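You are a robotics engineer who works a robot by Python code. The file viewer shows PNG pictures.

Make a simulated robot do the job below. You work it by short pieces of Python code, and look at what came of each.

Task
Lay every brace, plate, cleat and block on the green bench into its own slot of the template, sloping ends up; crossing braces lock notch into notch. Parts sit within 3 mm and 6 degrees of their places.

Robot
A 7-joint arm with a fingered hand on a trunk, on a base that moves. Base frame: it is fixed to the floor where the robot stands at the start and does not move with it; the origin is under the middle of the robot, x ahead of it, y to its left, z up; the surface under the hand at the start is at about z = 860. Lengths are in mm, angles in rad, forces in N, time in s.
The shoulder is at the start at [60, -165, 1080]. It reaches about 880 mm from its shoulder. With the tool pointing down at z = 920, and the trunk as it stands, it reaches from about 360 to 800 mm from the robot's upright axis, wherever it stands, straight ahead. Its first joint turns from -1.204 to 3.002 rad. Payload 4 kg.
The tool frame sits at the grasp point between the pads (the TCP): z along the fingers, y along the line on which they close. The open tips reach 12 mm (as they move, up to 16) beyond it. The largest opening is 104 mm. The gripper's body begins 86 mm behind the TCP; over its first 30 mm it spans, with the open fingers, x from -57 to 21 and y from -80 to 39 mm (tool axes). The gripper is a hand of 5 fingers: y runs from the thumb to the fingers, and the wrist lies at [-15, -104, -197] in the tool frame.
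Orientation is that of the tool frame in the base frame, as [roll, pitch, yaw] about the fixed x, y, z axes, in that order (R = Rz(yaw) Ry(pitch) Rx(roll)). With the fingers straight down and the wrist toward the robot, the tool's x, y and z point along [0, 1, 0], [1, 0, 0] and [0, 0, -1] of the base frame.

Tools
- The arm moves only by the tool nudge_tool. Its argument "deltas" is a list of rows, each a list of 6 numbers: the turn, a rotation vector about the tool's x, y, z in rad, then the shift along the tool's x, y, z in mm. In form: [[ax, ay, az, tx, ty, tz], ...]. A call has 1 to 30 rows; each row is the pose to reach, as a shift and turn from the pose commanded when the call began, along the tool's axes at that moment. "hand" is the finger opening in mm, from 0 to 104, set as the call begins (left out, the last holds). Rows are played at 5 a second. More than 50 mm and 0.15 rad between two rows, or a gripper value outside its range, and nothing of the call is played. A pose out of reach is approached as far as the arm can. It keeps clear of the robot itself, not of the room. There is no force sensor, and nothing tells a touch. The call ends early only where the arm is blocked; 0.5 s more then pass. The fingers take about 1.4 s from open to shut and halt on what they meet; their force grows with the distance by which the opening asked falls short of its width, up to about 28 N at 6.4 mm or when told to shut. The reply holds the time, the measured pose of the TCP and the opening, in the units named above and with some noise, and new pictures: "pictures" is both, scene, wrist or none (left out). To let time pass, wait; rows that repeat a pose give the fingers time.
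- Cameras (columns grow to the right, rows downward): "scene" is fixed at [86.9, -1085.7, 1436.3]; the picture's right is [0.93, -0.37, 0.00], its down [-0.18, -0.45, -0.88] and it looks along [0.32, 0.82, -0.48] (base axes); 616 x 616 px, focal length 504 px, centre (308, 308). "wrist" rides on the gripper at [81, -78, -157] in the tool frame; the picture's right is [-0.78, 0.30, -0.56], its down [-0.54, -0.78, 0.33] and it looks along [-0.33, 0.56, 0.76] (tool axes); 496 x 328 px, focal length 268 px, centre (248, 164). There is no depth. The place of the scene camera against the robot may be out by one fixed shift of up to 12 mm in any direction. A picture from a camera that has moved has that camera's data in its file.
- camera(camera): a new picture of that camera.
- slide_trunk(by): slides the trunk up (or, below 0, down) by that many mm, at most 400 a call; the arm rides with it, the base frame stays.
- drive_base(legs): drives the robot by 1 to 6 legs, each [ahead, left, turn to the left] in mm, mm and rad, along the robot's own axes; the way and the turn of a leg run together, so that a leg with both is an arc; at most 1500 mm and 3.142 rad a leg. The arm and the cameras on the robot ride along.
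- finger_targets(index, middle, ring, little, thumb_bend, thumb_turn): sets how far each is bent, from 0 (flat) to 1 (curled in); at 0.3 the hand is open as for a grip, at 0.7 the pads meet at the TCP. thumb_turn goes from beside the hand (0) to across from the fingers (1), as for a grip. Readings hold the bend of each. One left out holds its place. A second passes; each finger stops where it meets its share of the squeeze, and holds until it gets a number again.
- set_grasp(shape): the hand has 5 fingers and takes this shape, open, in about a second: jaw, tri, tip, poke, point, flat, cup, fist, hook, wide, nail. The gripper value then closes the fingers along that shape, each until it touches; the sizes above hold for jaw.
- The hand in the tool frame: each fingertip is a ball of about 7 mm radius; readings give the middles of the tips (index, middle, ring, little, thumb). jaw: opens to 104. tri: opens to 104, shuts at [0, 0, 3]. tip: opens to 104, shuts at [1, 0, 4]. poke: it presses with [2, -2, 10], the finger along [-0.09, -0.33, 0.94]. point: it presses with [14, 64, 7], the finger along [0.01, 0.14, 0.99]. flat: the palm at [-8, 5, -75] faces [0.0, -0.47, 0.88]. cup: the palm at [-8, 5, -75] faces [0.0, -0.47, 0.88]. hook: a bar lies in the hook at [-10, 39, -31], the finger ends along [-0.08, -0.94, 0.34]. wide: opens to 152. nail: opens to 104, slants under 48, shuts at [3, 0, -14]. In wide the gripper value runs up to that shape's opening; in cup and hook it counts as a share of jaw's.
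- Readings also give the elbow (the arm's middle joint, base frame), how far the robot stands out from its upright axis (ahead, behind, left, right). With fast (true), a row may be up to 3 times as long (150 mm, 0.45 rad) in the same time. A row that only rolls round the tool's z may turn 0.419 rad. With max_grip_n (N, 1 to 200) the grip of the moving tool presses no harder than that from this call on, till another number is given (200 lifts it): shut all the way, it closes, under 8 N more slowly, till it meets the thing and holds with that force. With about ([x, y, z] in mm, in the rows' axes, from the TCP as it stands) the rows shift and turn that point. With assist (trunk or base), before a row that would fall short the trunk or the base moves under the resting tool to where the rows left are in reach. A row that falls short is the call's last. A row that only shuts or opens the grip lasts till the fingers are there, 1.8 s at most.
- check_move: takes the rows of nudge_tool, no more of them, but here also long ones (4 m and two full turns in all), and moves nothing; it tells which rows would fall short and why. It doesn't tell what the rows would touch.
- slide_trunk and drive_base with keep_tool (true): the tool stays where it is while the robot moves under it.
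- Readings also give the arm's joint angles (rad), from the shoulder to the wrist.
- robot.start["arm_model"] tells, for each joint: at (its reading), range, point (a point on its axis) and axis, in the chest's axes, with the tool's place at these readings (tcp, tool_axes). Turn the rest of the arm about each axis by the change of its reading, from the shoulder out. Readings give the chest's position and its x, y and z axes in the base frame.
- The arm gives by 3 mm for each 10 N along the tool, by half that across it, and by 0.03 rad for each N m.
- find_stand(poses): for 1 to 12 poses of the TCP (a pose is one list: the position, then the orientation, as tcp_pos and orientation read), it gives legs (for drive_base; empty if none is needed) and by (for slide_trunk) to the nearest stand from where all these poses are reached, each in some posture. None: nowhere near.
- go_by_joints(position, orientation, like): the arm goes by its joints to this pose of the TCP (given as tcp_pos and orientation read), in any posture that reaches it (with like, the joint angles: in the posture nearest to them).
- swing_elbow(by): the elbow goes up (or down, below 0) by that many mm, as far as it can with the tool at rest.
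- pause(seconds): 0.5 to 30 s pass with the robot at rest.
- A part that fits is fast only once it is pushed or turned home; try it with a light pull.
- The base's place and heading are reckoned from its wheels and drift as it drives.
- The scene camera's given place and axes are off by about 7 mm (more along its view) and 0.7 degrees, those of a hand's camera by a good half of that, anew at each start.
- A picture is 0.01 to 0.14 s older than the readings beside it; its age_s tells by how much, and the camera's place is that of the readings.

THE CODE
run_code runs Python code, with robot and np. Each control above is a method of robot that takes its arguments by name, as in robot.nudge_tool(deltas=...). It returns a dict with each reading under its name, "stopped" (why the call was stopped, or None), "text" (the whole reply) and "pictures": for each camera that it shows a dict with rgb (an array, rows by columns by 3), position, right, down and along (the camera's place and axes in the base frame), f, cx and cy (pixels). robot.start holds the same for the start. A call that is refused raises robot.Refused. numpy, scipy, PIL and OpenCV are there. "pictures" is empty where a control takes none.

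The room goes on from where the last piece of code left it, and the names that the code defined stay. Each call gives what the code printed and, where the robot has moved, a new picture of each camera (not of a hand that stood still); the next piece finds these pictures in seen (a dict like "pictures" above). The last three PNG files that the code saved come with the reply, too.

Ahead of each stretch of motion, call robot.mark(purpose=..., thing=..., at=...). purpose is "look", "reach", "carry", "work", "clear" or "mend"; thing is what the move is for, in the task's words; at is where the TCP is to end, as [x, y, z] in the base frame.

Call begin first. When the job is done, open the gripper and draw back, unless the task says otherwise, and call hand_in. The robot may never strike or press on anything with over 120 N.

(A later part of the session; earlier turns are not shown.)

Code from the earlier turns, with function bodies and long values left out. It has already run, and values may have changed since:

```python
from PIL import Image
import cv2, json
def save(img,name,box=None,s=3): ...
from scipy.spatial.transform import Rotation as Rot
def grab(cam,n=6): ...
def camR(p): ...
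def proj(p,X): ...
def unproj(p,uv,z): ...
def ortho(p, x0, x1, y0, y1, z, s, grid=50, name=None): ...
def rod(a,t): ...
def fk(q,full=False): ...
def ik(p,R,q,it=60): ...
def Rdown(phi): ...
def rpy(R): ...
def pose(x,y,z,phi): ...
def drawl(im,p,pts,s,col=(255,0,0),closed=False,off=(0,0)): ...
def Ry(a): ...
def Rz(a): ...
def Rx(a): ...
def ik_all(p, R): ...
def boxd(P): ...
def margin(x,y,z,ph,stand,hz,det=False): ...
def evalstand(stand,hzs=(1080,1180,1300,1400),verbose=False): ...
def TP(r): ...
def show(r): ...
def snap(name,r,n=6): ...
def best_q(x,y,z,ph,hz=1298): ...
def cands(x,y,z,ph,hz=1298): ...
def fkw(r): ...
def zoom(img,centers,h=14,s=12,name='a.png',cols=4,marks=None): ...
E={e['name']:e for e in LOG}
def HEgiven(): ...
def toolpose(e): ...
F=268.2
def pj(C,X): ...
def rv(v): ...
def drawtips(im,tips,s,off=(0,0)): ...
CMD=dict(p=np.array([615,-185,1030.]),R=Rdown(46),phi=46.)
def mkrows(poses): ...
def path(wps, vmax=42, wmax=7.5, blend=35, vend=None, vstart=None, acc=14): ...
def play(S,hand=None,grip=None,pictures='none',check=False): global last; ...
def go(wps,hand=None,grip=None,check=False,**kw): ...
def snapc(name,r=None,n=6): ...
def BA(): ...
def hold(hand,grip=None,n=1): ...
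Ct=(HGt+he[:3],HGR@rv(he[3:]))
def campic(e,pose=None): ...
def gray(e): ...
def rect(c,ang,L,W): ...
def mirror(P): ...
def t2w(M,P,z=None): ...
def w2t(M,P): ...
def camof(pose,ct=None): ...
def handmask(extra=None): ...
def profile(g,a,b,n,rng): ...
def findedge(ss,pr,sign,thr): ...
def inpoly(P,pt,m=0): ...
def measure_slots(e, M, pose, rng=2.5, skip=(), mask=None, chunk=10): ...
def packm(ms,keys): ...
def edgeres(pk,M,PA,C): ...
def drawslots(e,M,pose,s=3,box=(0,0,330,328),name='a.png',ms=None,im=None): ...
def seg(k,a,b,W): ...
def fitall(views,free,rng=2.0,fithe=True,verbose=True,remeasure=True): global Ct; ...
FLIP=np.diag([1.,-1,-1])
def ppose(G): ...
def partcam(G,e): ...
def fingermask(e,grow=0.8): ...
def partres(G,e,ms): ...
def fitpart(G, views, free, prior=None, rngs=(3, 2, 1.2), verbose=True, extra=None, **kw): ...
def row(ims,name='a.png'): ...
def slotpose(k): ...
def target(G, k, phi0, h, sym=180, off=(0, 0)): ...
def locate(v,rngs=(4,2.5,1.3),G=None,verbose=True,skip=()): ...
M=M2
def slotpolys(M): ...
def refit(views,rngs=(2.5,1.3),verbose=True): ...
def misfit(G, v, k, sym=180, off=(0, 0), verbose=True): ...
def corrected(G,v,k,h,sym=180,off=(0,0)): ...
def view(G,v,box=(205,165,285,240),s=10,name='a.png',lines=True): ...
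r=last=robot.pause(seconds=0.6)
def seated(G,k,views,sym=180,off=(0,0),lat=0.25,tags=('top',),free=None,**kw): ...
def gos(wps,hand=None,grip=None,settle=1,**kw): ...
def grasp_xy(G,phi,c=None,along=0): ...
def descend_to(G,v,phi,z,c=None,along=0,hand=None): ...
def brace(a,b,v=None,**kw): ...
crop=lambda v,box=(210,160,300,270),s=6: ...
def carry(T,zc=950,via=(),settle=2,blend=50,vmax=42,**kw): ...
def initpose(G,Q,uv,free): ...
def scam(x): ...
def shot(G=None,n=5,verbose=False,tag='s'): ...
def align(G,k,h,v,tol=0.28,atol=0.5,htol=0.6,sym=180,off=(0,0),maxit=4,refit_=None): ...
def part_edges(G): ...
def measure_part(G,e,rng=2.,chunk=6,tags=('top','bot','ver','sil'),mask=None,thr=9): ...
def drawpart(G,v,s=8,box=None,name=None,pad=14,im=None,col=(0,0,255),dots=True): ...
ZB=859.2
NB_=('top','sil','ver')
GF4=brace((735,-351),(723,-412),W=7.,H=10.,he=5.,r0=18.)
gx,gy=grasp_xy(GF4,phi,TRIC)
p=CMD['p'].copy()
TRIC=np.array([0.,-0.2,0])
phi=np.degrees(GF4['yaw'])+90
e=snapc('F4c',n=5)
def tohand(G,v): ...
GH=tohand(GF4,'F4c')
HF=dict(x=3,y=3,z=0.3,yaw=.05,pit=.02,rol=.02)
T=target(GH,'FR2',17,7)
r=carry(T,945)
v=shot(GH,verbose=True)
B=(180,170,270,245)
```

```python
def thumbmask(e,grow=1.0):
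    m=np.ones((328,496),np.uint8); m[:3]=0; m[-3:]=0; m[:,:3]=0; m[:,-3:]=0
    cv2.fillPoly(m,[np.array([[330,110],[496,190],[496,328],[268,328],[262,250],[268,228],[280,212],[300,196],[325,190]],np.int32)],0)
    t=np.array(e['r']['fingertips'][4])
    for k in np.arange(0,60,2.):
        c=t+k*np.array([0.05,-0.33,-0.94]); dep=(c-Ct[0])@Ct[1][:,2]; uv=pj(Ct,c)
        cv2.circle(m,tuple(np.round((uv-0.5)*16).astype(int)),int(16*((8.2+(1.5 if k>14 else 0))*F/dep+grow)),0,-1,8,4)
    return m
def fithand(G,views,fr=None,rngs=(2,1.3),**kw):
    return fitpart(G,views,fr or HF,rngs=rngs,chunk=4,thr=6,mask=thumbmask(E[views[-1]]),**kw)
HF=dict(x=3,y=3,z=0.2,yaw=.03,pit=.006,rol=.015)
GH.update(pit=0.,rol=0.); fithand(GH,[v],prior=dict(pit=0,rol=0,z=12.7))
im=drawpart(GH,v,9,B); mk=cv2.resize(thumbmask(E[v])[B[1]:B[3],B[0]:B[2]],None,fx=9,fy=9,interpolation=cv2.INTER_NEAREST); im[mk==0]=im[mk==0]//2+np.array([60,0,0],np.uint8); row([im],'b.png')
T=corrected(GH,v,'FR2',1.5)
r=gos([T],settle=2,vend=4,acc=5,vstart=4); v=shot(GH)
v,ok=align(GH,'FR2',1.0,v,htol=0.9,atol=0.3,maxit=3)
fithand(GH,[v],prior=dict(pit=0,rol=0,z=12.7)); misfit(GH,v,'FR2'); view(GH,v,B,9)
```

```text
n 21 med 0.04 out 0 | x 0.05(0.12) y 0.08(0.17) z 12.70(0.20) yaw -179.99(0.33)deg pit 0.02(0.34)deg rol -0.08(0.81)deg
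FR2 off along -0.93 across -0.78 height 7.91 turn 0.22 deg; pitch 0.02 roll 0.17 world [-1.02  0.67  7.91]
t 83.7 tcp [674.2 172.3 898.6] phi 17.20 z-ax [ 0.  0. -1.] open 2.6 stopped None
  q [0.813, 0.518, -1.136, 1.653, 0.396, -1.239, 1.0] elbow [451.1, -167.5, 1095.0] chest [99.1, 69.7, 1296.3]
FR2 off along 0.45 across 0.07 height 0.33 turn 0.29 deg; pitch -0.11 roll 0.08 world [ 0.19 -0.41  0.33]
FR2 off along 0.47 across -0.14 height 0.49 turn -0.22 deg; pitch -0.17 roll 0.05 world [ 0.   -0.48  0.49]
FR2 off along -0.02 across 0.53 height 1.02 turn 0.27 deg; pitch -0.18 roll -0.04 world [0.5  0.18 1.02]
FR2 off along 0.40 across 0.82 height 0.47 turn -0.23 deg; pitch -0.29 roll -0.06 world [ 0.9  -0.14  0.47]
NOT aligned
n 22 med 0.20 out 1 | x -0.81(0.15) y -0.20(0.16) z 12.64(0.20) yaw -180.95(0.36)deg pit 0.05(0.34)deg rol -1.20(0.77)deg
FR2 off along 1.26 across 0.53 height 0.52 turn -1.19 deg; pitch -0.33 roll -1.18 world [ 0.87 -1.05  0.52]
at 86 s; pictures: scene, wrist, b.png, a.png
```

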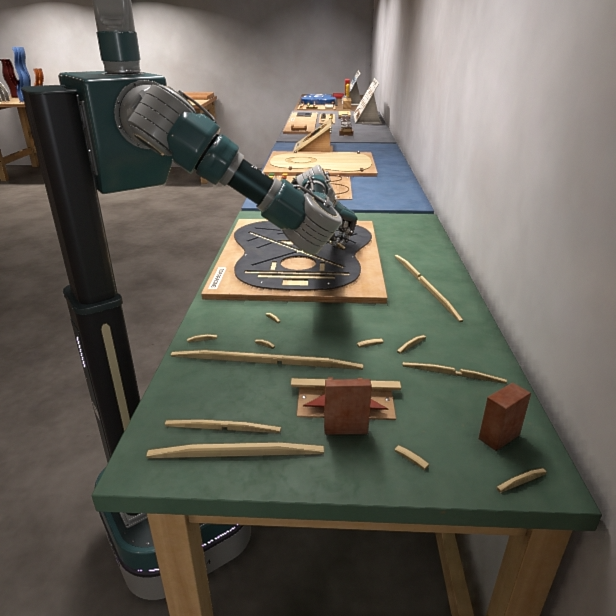

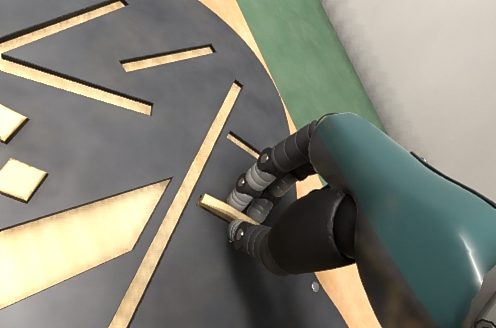

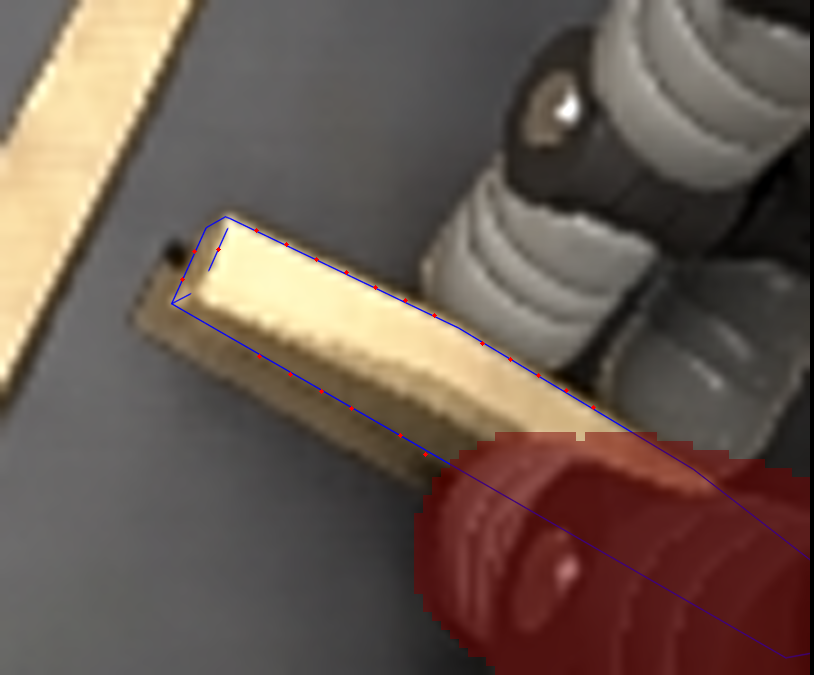

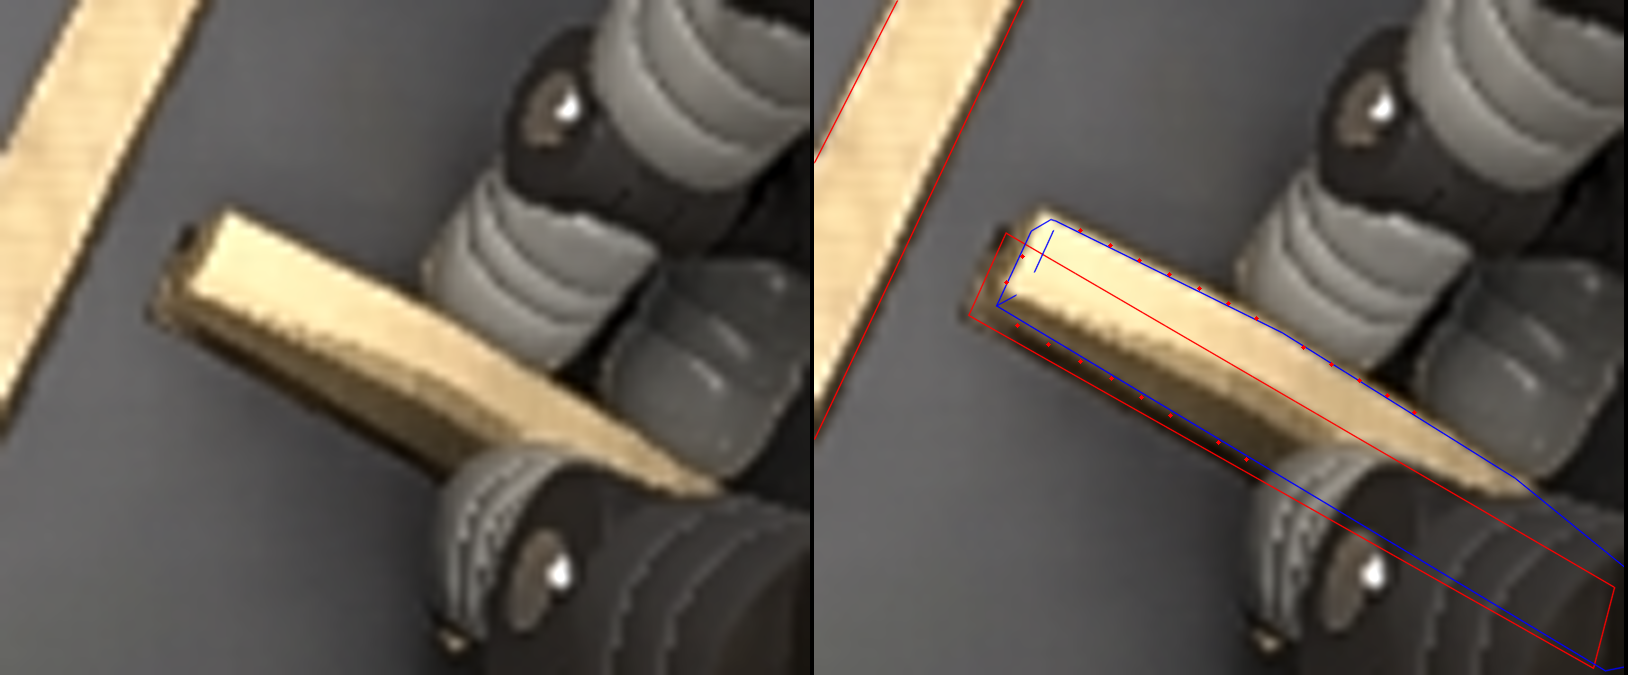

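```python
def table(vs):
    prev=None
    for v in vs:
        e=E[v]; p,R=e['pose']; cp,cR=e['cmd']; Rt=cR
        o=np.r_[p-cp,1e3*Rot.from_matrix(R@cR.T).as_rotvec()]
        s='%5s t%6.1f off'%(v,e['r']['time'])+np.array2string(o,precision=2,floatmode='fixed')
        if prev is not None:
            s+=' dcmd'+np.array2string(np.r_[cp-prev['cmd'][0],1e3*Rot.from_matrix(cR@prev['cmd'][1].T).as_rotvec()[2]],precision=2,floatmode='fixed')+' dact'+np.array2string(np.r_[p-prev['pose'][0],1e3*Rot.from_matrix(R@prev['pose'][1].T).as_rotvec()[2]],precision=2,floatmode='fixed')
        print(s,e['r']['joint angles']); prev=e
table(['s6','s7','s8','s9','s10']); print(); table(['C3e','C3f','s1','s2','s3','s4','s5'])
Image.fromarray(np.hstack([crop(k,(190,182,250,232),7) for k in ('s6','s7','s8','s10')])).save('a.png')
```

```text
s6 t  82.9 off[-0.65  1.29  1.01  0.63 -4.37 -4.73] [0.822, 0.518, -1.134, 1.67, 0.401, -1.258, 1.004]
   s7 t  83.7 off[-0.43  0.86 -0.16  2.28 -2.27  0.38] dcmd[ 1.02 -0.66 -6.41 -3.81] dact[ 1.24 -1.09 -7.58  1.30] [0.813, 0.518, -1.136, 1.653, 0.396, -1.239, 1.0]
   s8 t  84.7 off[-0.41  0.37 -0.67  3.05 -1.43 -3.39] dcmd[-0.19  0.41  0.67 -5.11] dact[-0.18 -0.09  0.17 -8.87] [0.824, 0.52, -1.15, 1.653, 0.4, -1.239, 1.019]
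   s9 t  85.4 off[ 0.11  0.55 -0.65  2.95  0.10  1.29] dcmd[-0.00  0.48  0.51  3.77] dact[0.52 0.66 0.52 8.45] [0.826, 0.522, -1.15, 1.651, 0.407, -1.234, 1.009]
  s10 t  86.1 off[ 1.03  0.38 -1.18  4.69  0.96 -2.78] dcmd[-0.51 -0.18 -0.02 -4.68] dact[ 0.41 -0.34 -0.54 -8.76] [0.824, 0.52, -1.148, 1.649, 0.403, -1.237, 1.016]

  C3e t  62.8 off[-0.88  0.12 -1.22  0.10 -0.90 -0.40] [0.862, -0.044, -1.134, 1.145, 0.222, -1.22, 0.969]
  C3f t  63.7 off[ 0.37  0.14 -0.75  0.41  2.66  0.78] dcmd[  0.56   0.85  -5.96 -18.70] dact[  1.81   0.88  -5.48 -17.51] [0.895, -0.042, -1.196, 1.115, 0.26, -1.201, 1.025]
   s1 t  64.4 off[ 1.06 -0.04  0.40  1.38  2.00  0.31] dcmd[-1.27 -0.36 -1.34  0.00] dact[-0.58 -0.54 -0.19 -0.47] [0.915, -0.031, -1.23, 1.121, 0.284, -1.199, 1.049]
   s2 t  65.1 off[0.27 0.14 0.15 2.85 1.88 1.02] dcmd[-0.68  0.19 -1.15  0.00] dact[-1.46  0.36 -1.40  0.71] [0.93, -0.026, -1.264, 1.124, 0.305, -1.192, 1.072]
   s3 t  65.8 off[-0.53  0.22 -0.06  1.51  1.50  1.17] dcmd[ 0.79 -0.17  0.24  0.00] dact[-0.02 -0.09  0.03  0.15] [0.93, -0.024, -1.262, 1.124, 0.305, -1.192, 1.072]
   s4 t  66.5 off[-0.28  0.07 -0.37  1.77  1.72  1.18] dcmd[ 0.81 -0.08  0.22  0.00] dact[ 1.06 -0.23 -0.09  0.02] [0.932, -0.026, -1.262, 1.119, 0.307, -1.189, 1.068]
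   s5 t  68.0 off[-0.48 -0.69 -0.45  0.65  2.57  0.90] dcmd[0.00 0.00 0.00 0.00] dact[-0.20 -0.76 -0.08 -0.28] [0.93, -0.024, -1.262, 1.122, 0.307, -1.19, 1.07]
at 86 s; pictures: a.png
```

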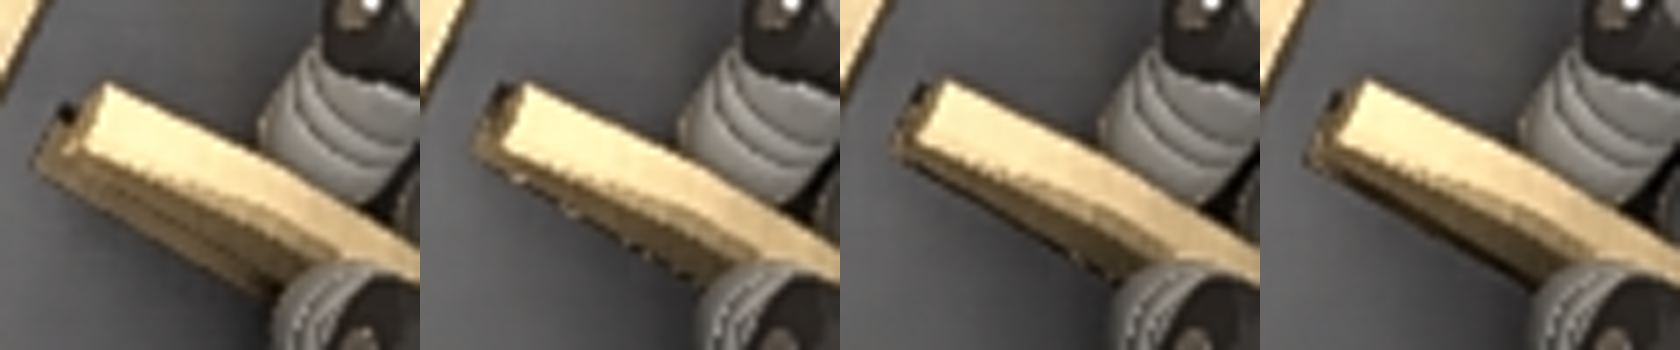

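```python
GH.update(x=0.05,y=0.08,z=12.7,yaw=-np.pi,pit=0.,rol=0.)
fitpart(GH,['s10'],dict(x=1,y=1,yaw=.02),rngs=(1.3,),chunk=4,thr=6,mask=thumbmask(E['s10']),tags=('top','sil'))
dw,da,p_=misfit(GH,'s10','FR2')
T0=np.r_[CMD['p'],CMD['phi']]; d=np.r_[-dw[:2],0,0]
r=play([T0+0.5*d-[0,0,0.9,0],T0+1.0*d-[0,0,1.6,0],T0+1.0*d-[0,0,2.3,0],T0+1.0*d-[0,0,2.3,0]]); show(r)
v=shot(GH); table(['s10',v])
fitpart(GH,[v],dict(x=1,y=1,yaw=.02),rngs=(1.5,),chunk=4,thr=6,mask=thumbmask(E[v]),tags=('top','sil')); misfit(GH,v,'FR2'); view(GH,v,B,9)
```

```text
n 13 med 0.10 out 0 | x 0.50(0.14) y 0.04(0.09) yaw -180.71(0.28)deg
FR2 off along -0.05 across 0.78 height 0.47 turn -0.96 deg; pitch -0.27 roll 0.02 world [0.73 0.27 0.47]
t 87.1 tcp [672.6 174.3 899.5] phi 16.51 z-ax [-0.001  0.003 -1.   ] open 1.1 stopped None
  q [0.822, 0.518, -1.148, 1.649, 0.401, -1.236, 1.018] elbow [452.5, -165.6, 1093.7] chest [98.6, 70.1, 1297.8]
  s10 t  86.1 off[ 1.03  0.38 -1.18  4.69  0.96 -2.78] [0.824, 0.52, -1.148, 1.649, 0.403, -1.237, 1.016]
  s11 t  87.1 off[ 0.67  1.24  1.08  5.56  0.24 -2.25] dcmd[-0.73 -0.27 -2.30  0.00] dact[-1.09  0.59 -0.04  0.54] [0.822, 0.518, -1.148, 1.649, 0.401, -1.236, 1.018]
n 13 med 0.06 out 0 | x 0.46(0.14) y -0.09(0.09) yaw -180.64(0.29)deg
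FR2 off along -0.90 across -0.21 height 0.43 turn -0.85 deg; pitch -0.31 roll 0.07 world [-0.46  0.8   0.43]
at 87 s; pictures: scene, wrist, a.png
```

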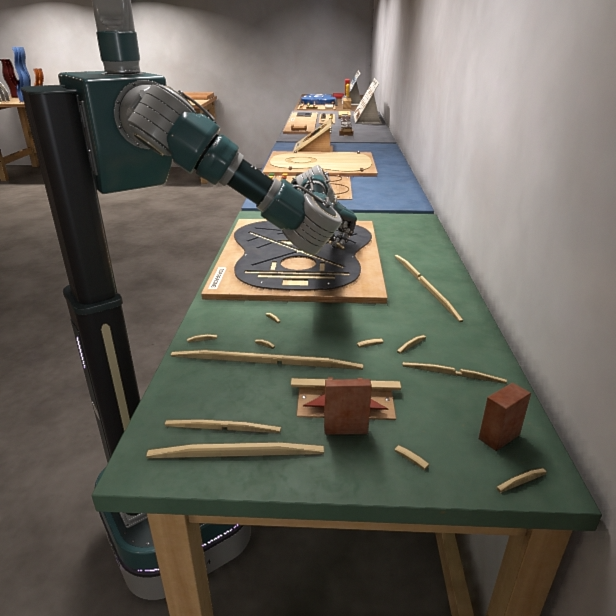

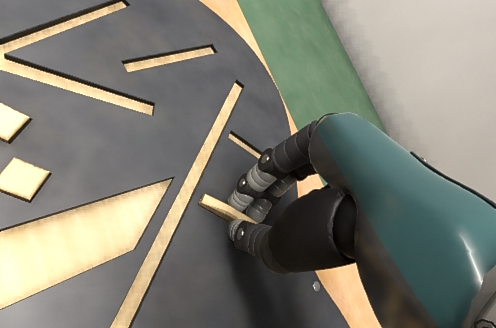

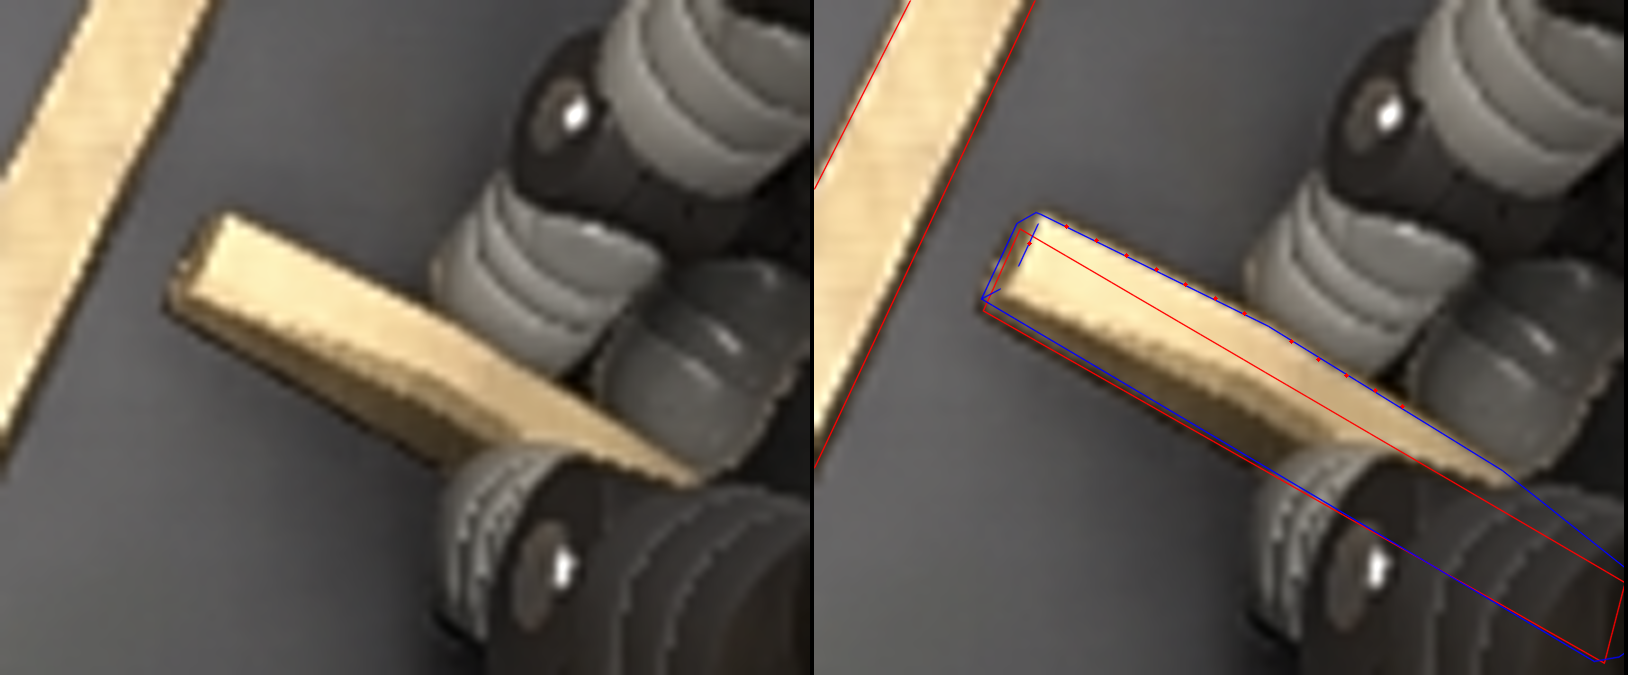

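```python
GH.update(z=13.1); fitpart(GH,[v],dict(x=1,y=1,yaw=.02),rngs=(1.5,),chunk=4,thr=6,mask=thumbmask(E[v]),tags=('top','sil'))
dw,da,p_=misfit(GH,v,'FR2'); print(r['fingertips'])
T0=np.r_[CMD['p'],CMD['phi']]; d=np.r_[-dw[:2],0.5,-da*0.7]
r=play([T0+0.5*d,T0+1.0*d,T0+d,T0+d]); show(r)
v0=v; v=shot(GH); table([v0,v])
fitpart(GH,[v],dict(x=1,y=1,yaw=.02),rngs=(1.5,),chunk=4,thr=6,mask=thumbmask(E[v]),tags=('top','sil')); misfit(GH,v,'FR2'); view(GH,v,B,9)
```

```text
n 13 med 0.06 out 0 | x 0.35(0.14) y 0.10(0.09) yaw -180.63(0.29)deg
FR2 off along -0.78 across -0.02 height 0.03 turn -0.84 deg; pitch -0.31 roll 0.07 world [-0.25  0.75  0.03]
[[8.1, 7.6, 3.4], [-8.1, 7.5, 4.0], [-25.3, -4.4, -65.7], [-36.4, -5.1, -71.0], [-0.1, -10.0, 3.4]]
t 87.9 tcp [674.3 172.7 898.2] phi 17.09 z-ax [-0.004  0.007 -1.   ] open 1.0 stopped None
  q [0.82, 0.527, -1.147, 1.655, 0.408, -1.227, 1.009] elbow [450.8, -170.0, 1096.7] chest [99.1, 70.4, 1297.7]
  s11 t  87.1 off[ 0.67  1.24  1.08  5.56  0.24 -2.25] [0.822, 0.518, -1.148, 1.649, 0.401, -1.236, 1.018]
  s12 t  87.9 off[ 0.45  0.76  0.55  8.99  1.55 -3.76] dcmd[ 0.25 -0.75  0.50 10.27] dact[ 0.03 -1.23 -0.03  8.76] [0.82, 0.527, -1.147, 1.655, 0.408, -1.227, 1.009]
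n 13 med 0.05 out 0 | x 0.31(0.14) y -0.01(0.10) yaw -181.13(0.30)deg
FR2 off along 0.39 across -0.46 height 0.01 turn -0.84 deg; pitch -0.52 roll 0.06 world [-0.32 -0.51  0.01]
at 88 s; pictures: scene, wrist, a.png
```

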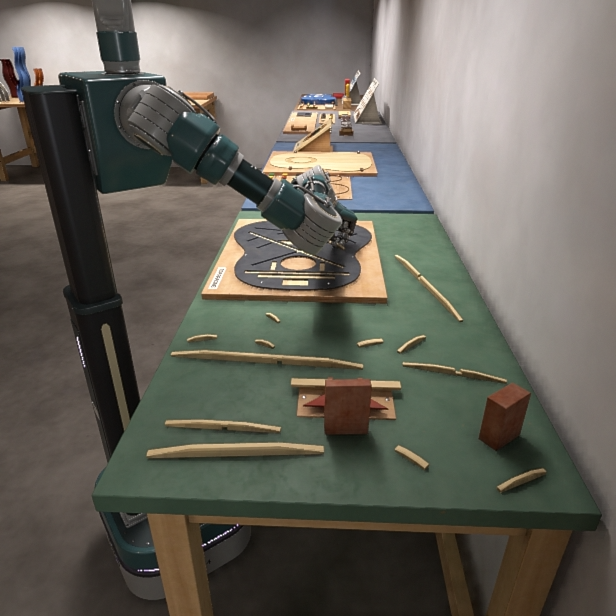

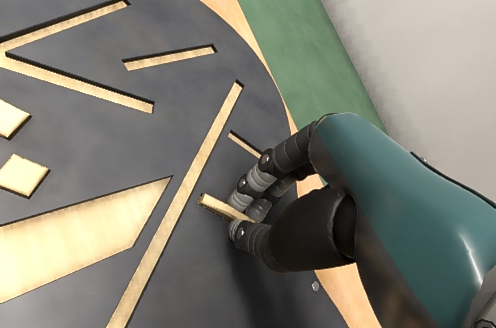

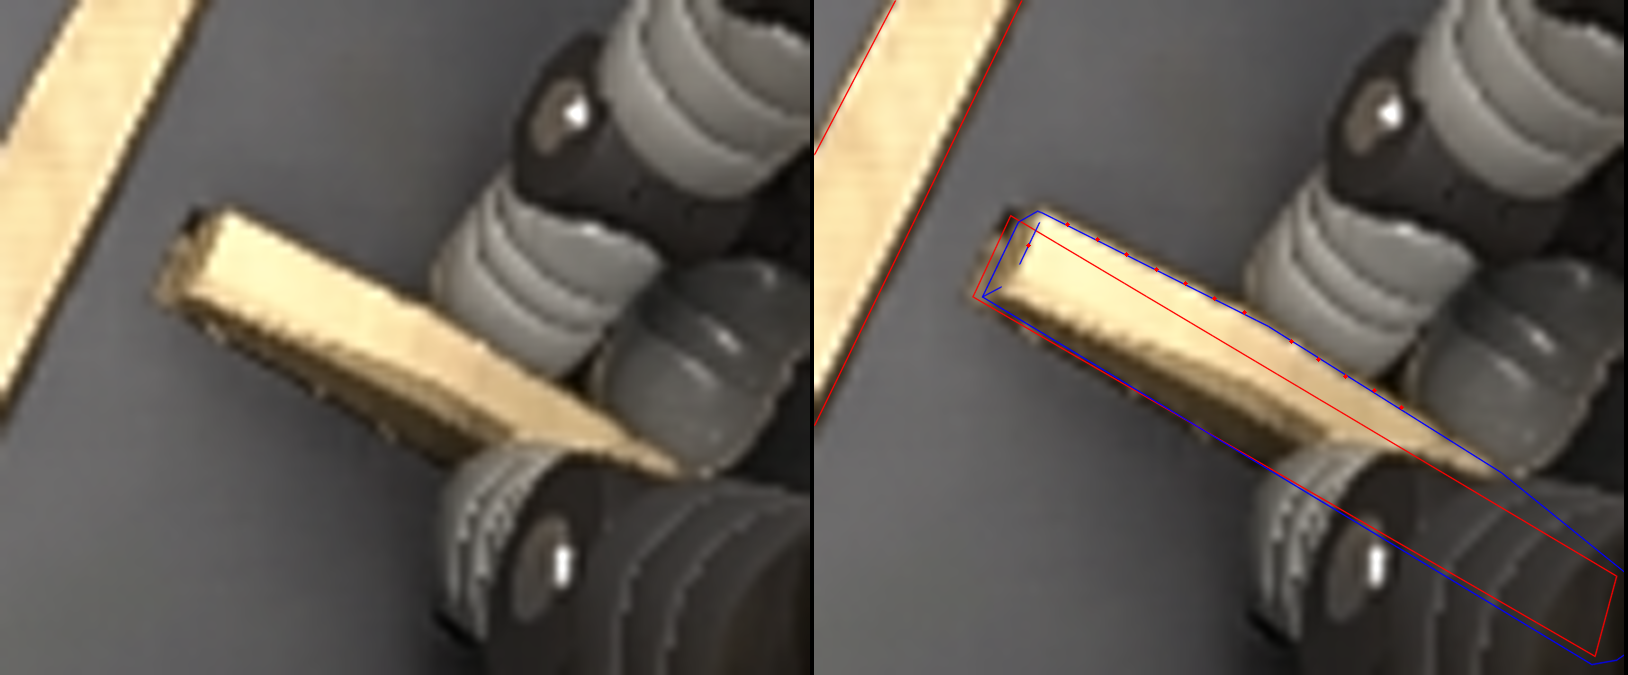

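```python
T0=np.r_[CMD['p'],CMD['phi']]; d=np.array([0,0,2.5,0])
r=play([T0+0.6*d,T0+d,T0+d]); show(r); print(r['fingertips'])
v0=v; v=shot(GH); table([v0,v])
fithand(GH,[v],dict(x=2,y=2,z=.2,yaw=.03,pit=.01,rol=.2),prior=dict(pit=0,rol=0)); misfit(GH,v,'FR2'); view(GH,v,B,9)
Image.fromarray(np.hstack([crop(k,(190,182,270,242),6) for k in ('s6',v0,v)])).save('b.png')
```

```text
t 88.6 tcp [673.4 171.9 899.6] phi 17.20 z-ax [-0.003  0.004 -1.   ] open 1.0 stopped None
  q [0.82, 0.531, -1.147, 1.662, 0.41, -1.232, 1.009] elbow [453.4, -166.9, 1096.2] chest [98.5, 71.7, 1297.3]
[[8.0, 7.3, 4.1], [-8.1, 7.5, 4.0], [-25.3, -4.4, -65.7], [-36.4, -5.1, -71.0], [-0.1, -10.0, 3.4]]
  s12 t  87.9 off[ 0.45  0.76  0.55  8.99  1.55 -3.76] [0.82, 0.527, -1.147, 1.655, 0.408, -1.227, 1.009]
  s13 t  88.6 off[-0.57 -0.15 -0.89  7.48  1.64 -3.68] dcmd[0.00 0.00 2.50 0.00] dact[-1.02 -0.91  1.06  0.08] [0.82, 0.531, -1.147, 1.662, 0.41, -1.232, 1.009]
n 12 med 0.10 out 1 | x 0.81(0.21) y 2.18(0.70) z 13.09(0.20) yaw -180.00(0.91)deg pit -0.07(0.57)deg rol 19.70(4.30)deg
FR2 off along 0.47 across 0.48 height 1.08 turn 0.29 deg; pitch -0.37 roll 19.74 world [ 0.59 -0.31  1.08]
at 89 s; pictures: scene, wrist, a.png, b.png
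```

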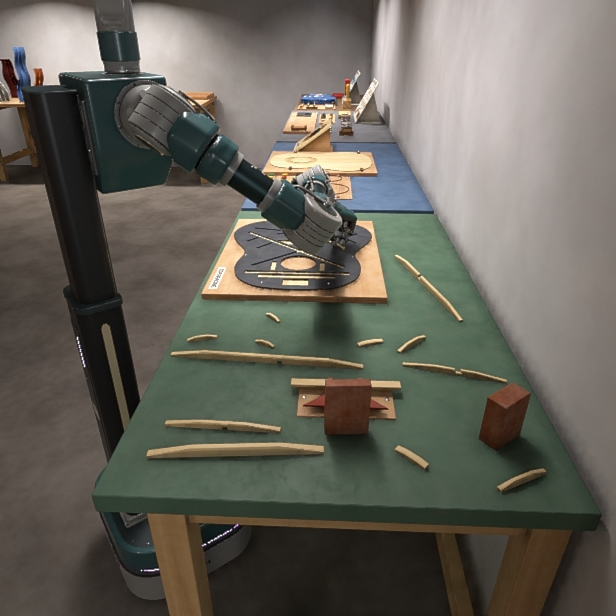

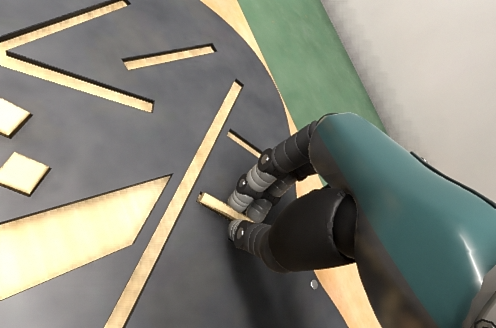

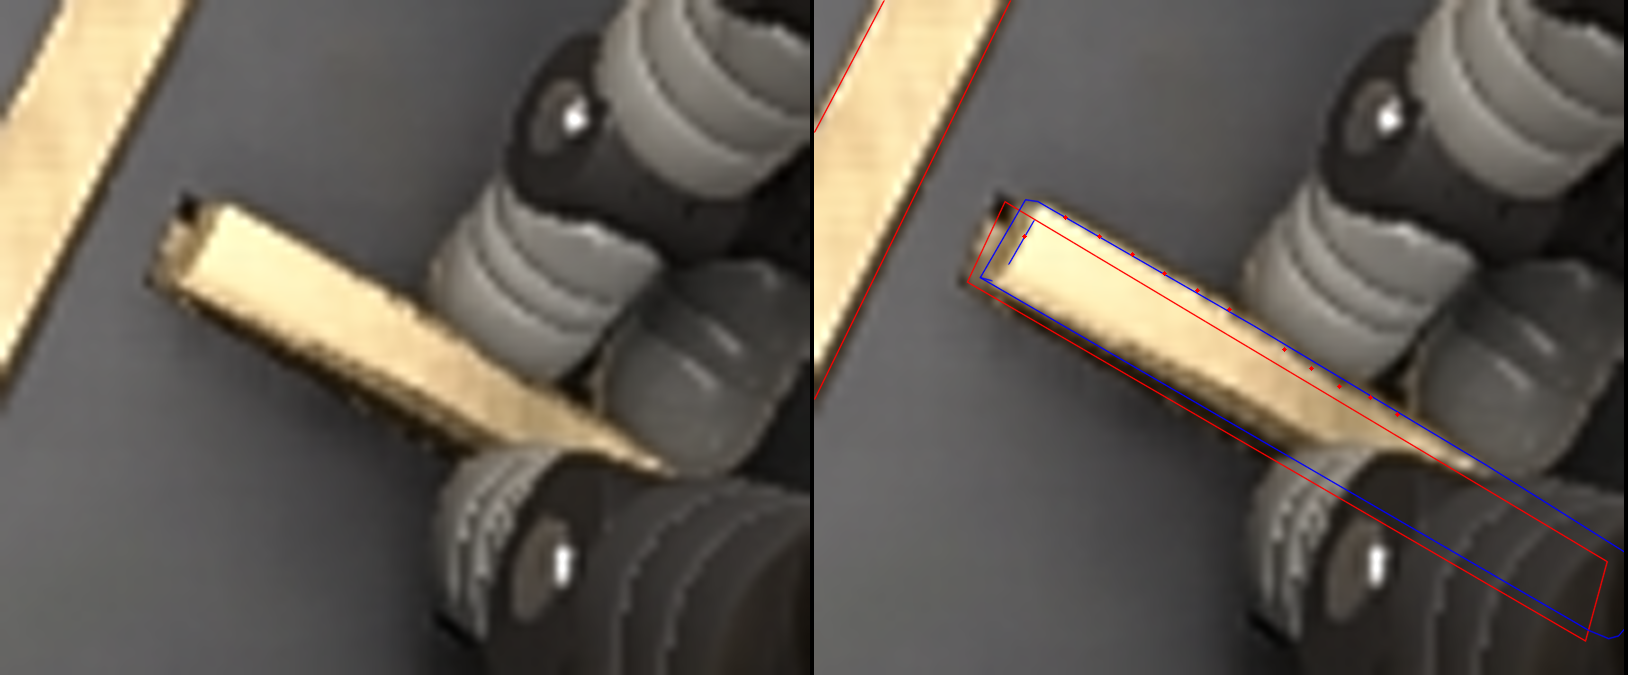

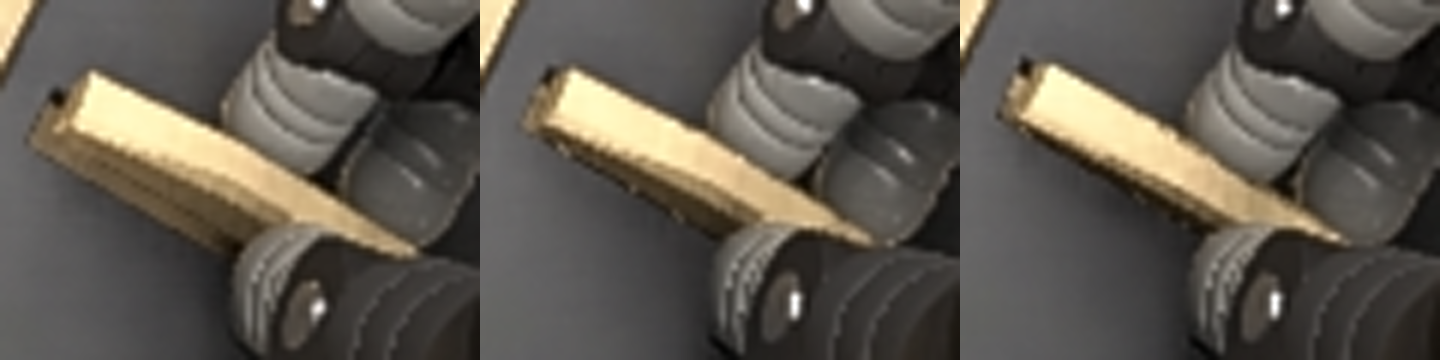

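```python
T0=np.r_[CMD['p'],CMD['phi']]; yv=np.r_[Rdown(CMD['phi'])[:,1],0]; zv=np.array([0,0,1.,0])
robot.mark(purpose='mend',thing='finger brace',at=list(map(float,(T0+14*yv)[:3])))
r=play([T0+2*zv+1*yv,T0+3*zv+7*yv,T0+2*zv+13*yv,T0-0.3*zv+14*yv,T0-0.3*zv+14*yv]); show(r)
v1=shot(GH)
r=hold(17); v=shot(GH)
Image.fromarray(np.hstack([crop(k,(185,170,285,260),7) for k in (v1,v)])).save('a.png')
```

```text
t 89.7 tcp [688.  176.  904.7] phi 17.08 z-ax [ 0.     0.008 -1.   ] open 0.0 stopped None
  q [0.843, 0.504, -1.136, 1.602, 0.428, -1.215, 0.979] elbow [456.0, -159.8, 1099.0] chest [96.4, 70.6, 1297.9]
t 91.2 tcp [688.3 175.5 898.7] phi 17.09 z-ax [-0.002  0.005 -1.   ] open 17.2 stopped None
  q [0.838, 0.504, -1.14, 1.602, 0.422, -1.211, 0.983] elbow [453.6, -160.7, 1097.5] chest [98.7, 70.8, 1297.4]
  tips [[8.5, 16.0, 3.7], [-9.6, 16.6, 4.0], [-24.9, -7.8, -57.7], [-37.0, -7.8, -62.9], [0.0, -15.5, 3.7]] [0.63, 0.63, 0.97, 0.97, 0.63, 1.0]
at 91 s; pictures: scene, wrist, a.png
```

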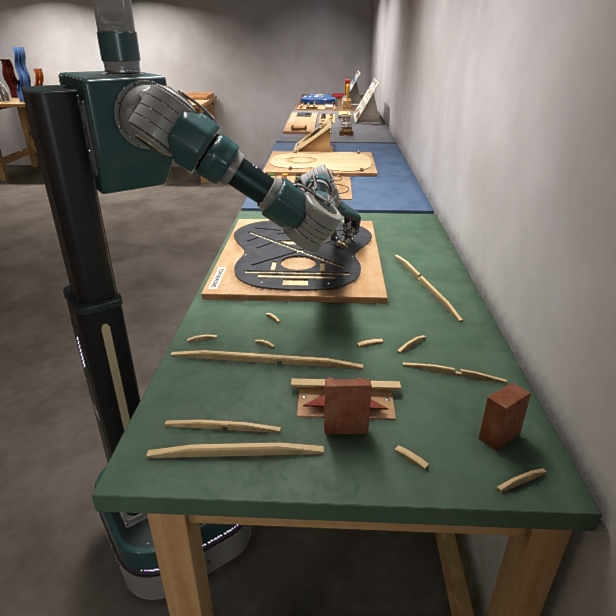

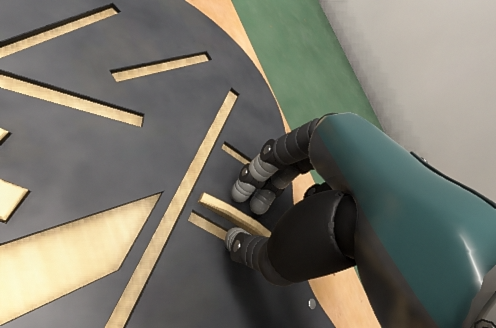

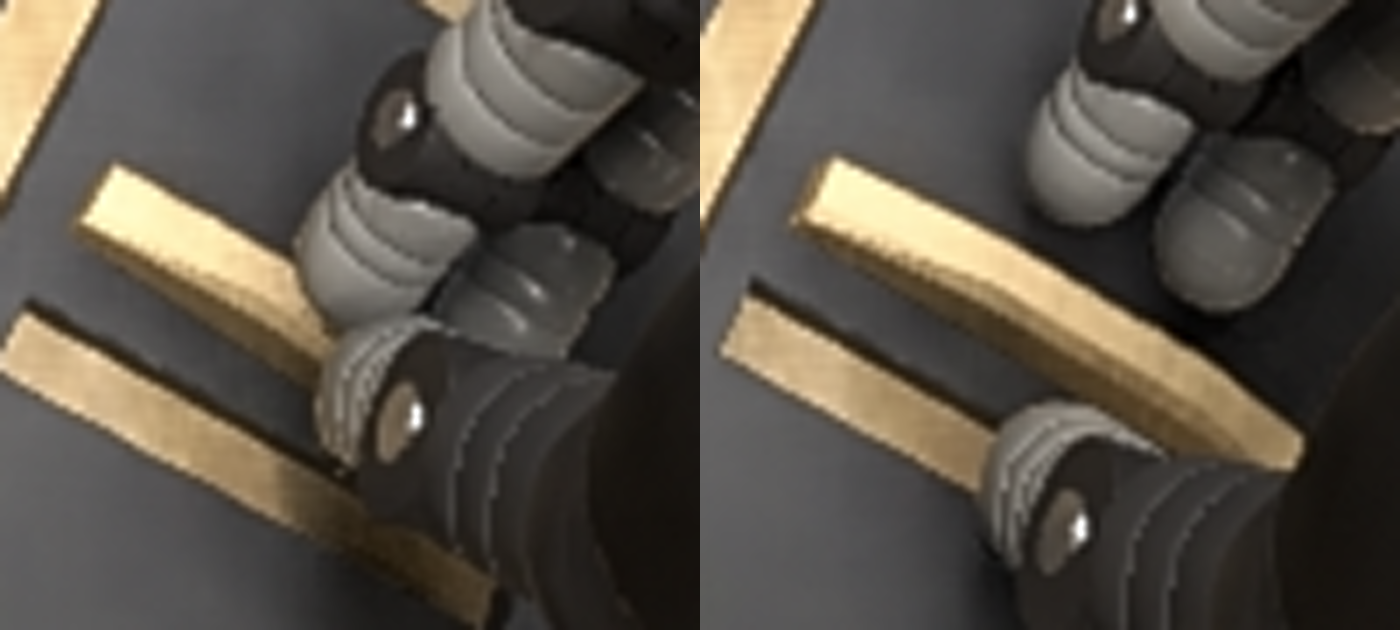

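```python
def toworld(G,v):
    p,R=ppose(G); tp,tR=E[v]['pose']; H={a:b for a,b in G.items() if a not in('_ms','hand')}; q=tp+tR@p; y,pt,rl=Rot.from_matrix(tR@R).as_euler('ZYX')
    H.update(x=q[0],y=q[1],z=q[2],yaw=y,pit=pt,rol=rl); return H
GH.update(x=0,y=0,rol=0,pit=0); G=toworld(GH,v); G.update(z=M['zt'],pit=0.,rol=0.)
fitpart(G,[v],dict(x=3,y=3,yaw=.05,H=1,he=.5,r0=3,W=.2),rngs=(3,2,1.3),chunk=4,thr=6,mask=thumbmask(E[v]))
print({k:round(float(x),2) for k,x in tohand(G,v).items()})
view(G,v,(180,175,280,250),8)
```

```text
n 24 med 0.03 out 0 | x 688.03(0.21) y 177.67(0.16) yaw -72.85(0.17)deg H 9.23(0.46) he 5.09(0.40) r0 17.89(1.11) W 6.79(0.18)
{'x': 1.25, 'y': 1.0, 'z': 13.28, 'yaw': -3.14, 'L': 61.7, 'W': 6.79, 'H': 9.23, 'he': 5.09, 'r0': 17.89, 'pit': -0.01, 'rol': 0.0, 'hand': 1.0}
at 91 s; pictures: a.png
```

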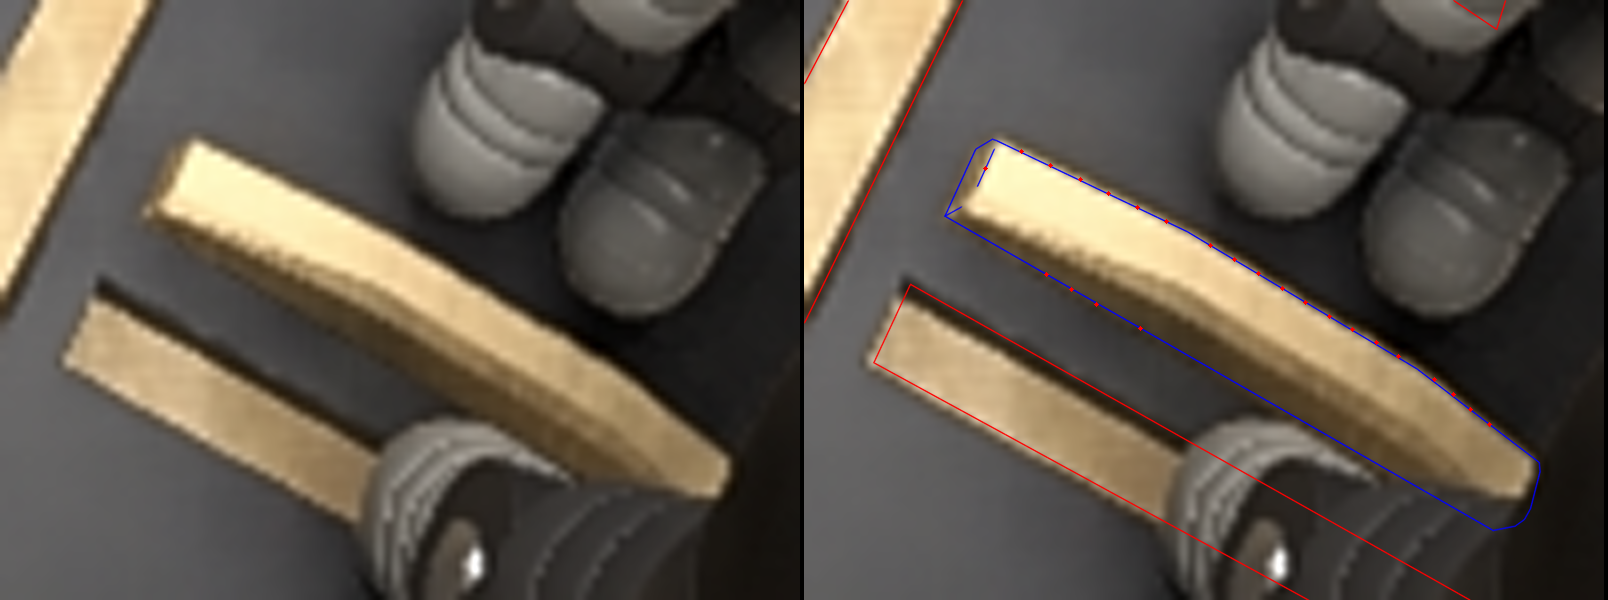

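```python
def Rt(phi,beta=0.,gam=0.): return Rdown(phi)@Ry(-np.radians(beta))@Rx(np.radians(gam))
CMD['beta']=0.; CMD['gam']=0.
def cur(): return np.r_[CMD['p'],CMD['phi'],CMD['beta'],CMD['gam']]
def six(s): s=np.array(s,float); return np.r_[s,np.zeros(6-len(s))]
def play(S,hand=None,grip=None,pictures='none',check=False):
    S=[six(s) for s in S]; poses=[(s[:3].copy(),Rt(*s[3:])) for s in S]; rows=mkrows(poses)
    if check: print(robot.check_move(deltas=rows)['text']); return
    kw={}
    if hand is not None: kw['hand']=float(hand)
    if grip is not None: kw['max_grip_n']=grip
    r=robot.nudge_tool(deltas=rows,pictures=pictures,**kw)
    CMD.update(p=poses[-1][0],R=poses[-1][1],phi=float(S[-1][3]),beta=float(S[-1][4]),gam=float(S[-1][5]))
    global last; last=r
    if r['stopped']: print('STOPPED',r['text'])
    return r
def hold(hand,grip=None,n=1):
    r=play([cur()]*n,hand,grip); print('t',r['time'],'open',r['opening'],'tips',[r['fingertips'][i] for i in(0,1,4)]); return r
def path(wps,vmax=42,wmax=7.5,blend=35,vend=None,vstart=None,acc=14):
    P=np.array([cur()]+[six(w) for w in wps],float); k=vmax/wmax; sc=np.array([1,1,1,k,k,k]); Q=P*sc
    nrm=lambda d: np.maximum(np.linalg.norm(d[...,:3],axis=-1),np.linalg.norm(d[...,3:],axis=-1))
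    Q=Q[np.r_[True,nrm(np.diff(Q,axis=0))>1e-6]]; pts=[Q[0]]
    for i in range(1,len(Q)-1):
        a,b=Q[i-1]-Q[i],Q[i+1]-Q[i]; la,lb=nrm(a),nrm(b)
        A=Q[i]+a/la*min(blend,la*0.5); B=Q[i]+b/lb*min(blend,lb*0.5)
        for t in np.linspace(0,1,12): pts.append((1-t)**2*A+2*t*(1-t)*Q[i]+t*t*B)
    pts.append(Q[-1]); pts=np.array(pts); s=np.r_[0,np.cumsum(nrm(np.diff(pts,axis=0)))]; L=s[-1]
    if L<1e-6: return P[-1:]
    vend=vend or 8; vstart=vstart or 12
    ss=np.linspace(0,L,400); v=np.minimum(vmax,np.minimum(np.sqrt(vstart**2+2*acc*ss),np.sqrt(vend**2*0.25+2*acc*(L-ss))))
    t=np.r_[0,np.cumsum(np.diff(ss)/((v[1:]+v[:-1])/2))]; n=max(1,int(np.ceil(t[-1]-0.05)))
    sk=np.interp(np.arange(1,n+1)*t[-1]/n,t,ss)
    return np.array([np.interp(sk,s,pts[:,j]) for j in range(6)]).T/sc
def thumbpoly_mask(e):
    return thumbmask(e,2)&fingermask(e,2)
vA=v; Gs=G
T0=cur(); yv=np.r_[Rdown(CMD['phi'])[:,1],0,0,0]; zv=np.array([0,0,1.,0,0,0])
T=T0-2.6*zv+0.8*yv
r=play([T,T]); v=shot(tohand(Gs,vA)); table([vA,v]); print(E[v]['pose'][0][2]-M['zt'])
r=hold(0,6,n=4); v=shot(tohand(Gs,v)); print(E[v]['pose'][0][2]-M['zt'])
GH=tohand(Gs,v); fithand(GH,[v],dict(x=2,y=2,yaw=.03,rol=.03)); print(GH['z'],GH['pit']); view(GH,v,B,9)
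```

```text
s15 t  91.2 off[ 0.11  0.03 -1.48  6.71  2.17 -3.73] [0.838, 0.504, -1.14, 1.602, 0.422, -1.211, 0.983]
  s16 t  91.8 off[-0.07 -0.23  0.50  8.90 -0.43 -3.33] dcmd[ 0.76  0.24 -2.60  0.00] dact[ 0.59 -0.02 -0.62  0.39] [0.836, 0.504, -1.14, 1.599, 0.419, -1.206, 0.983]
12.647579371274219
t 93.1 open 3.6 tips [[8.7, 6.9, 3.6], [-7.7, 8.2, 4.6], [0.2, -9.3, 2.6]]
12.48391903240747
n 21 med 0.06 out 1 | x 1.42(0.14) y -0.13(0.17) yaw -178.64(0.29)deg rol -1.72(1.30)deg
12.495028878219513 -0.00760452224718744
at 93 s; pictures: scene, wrist, a.png
```

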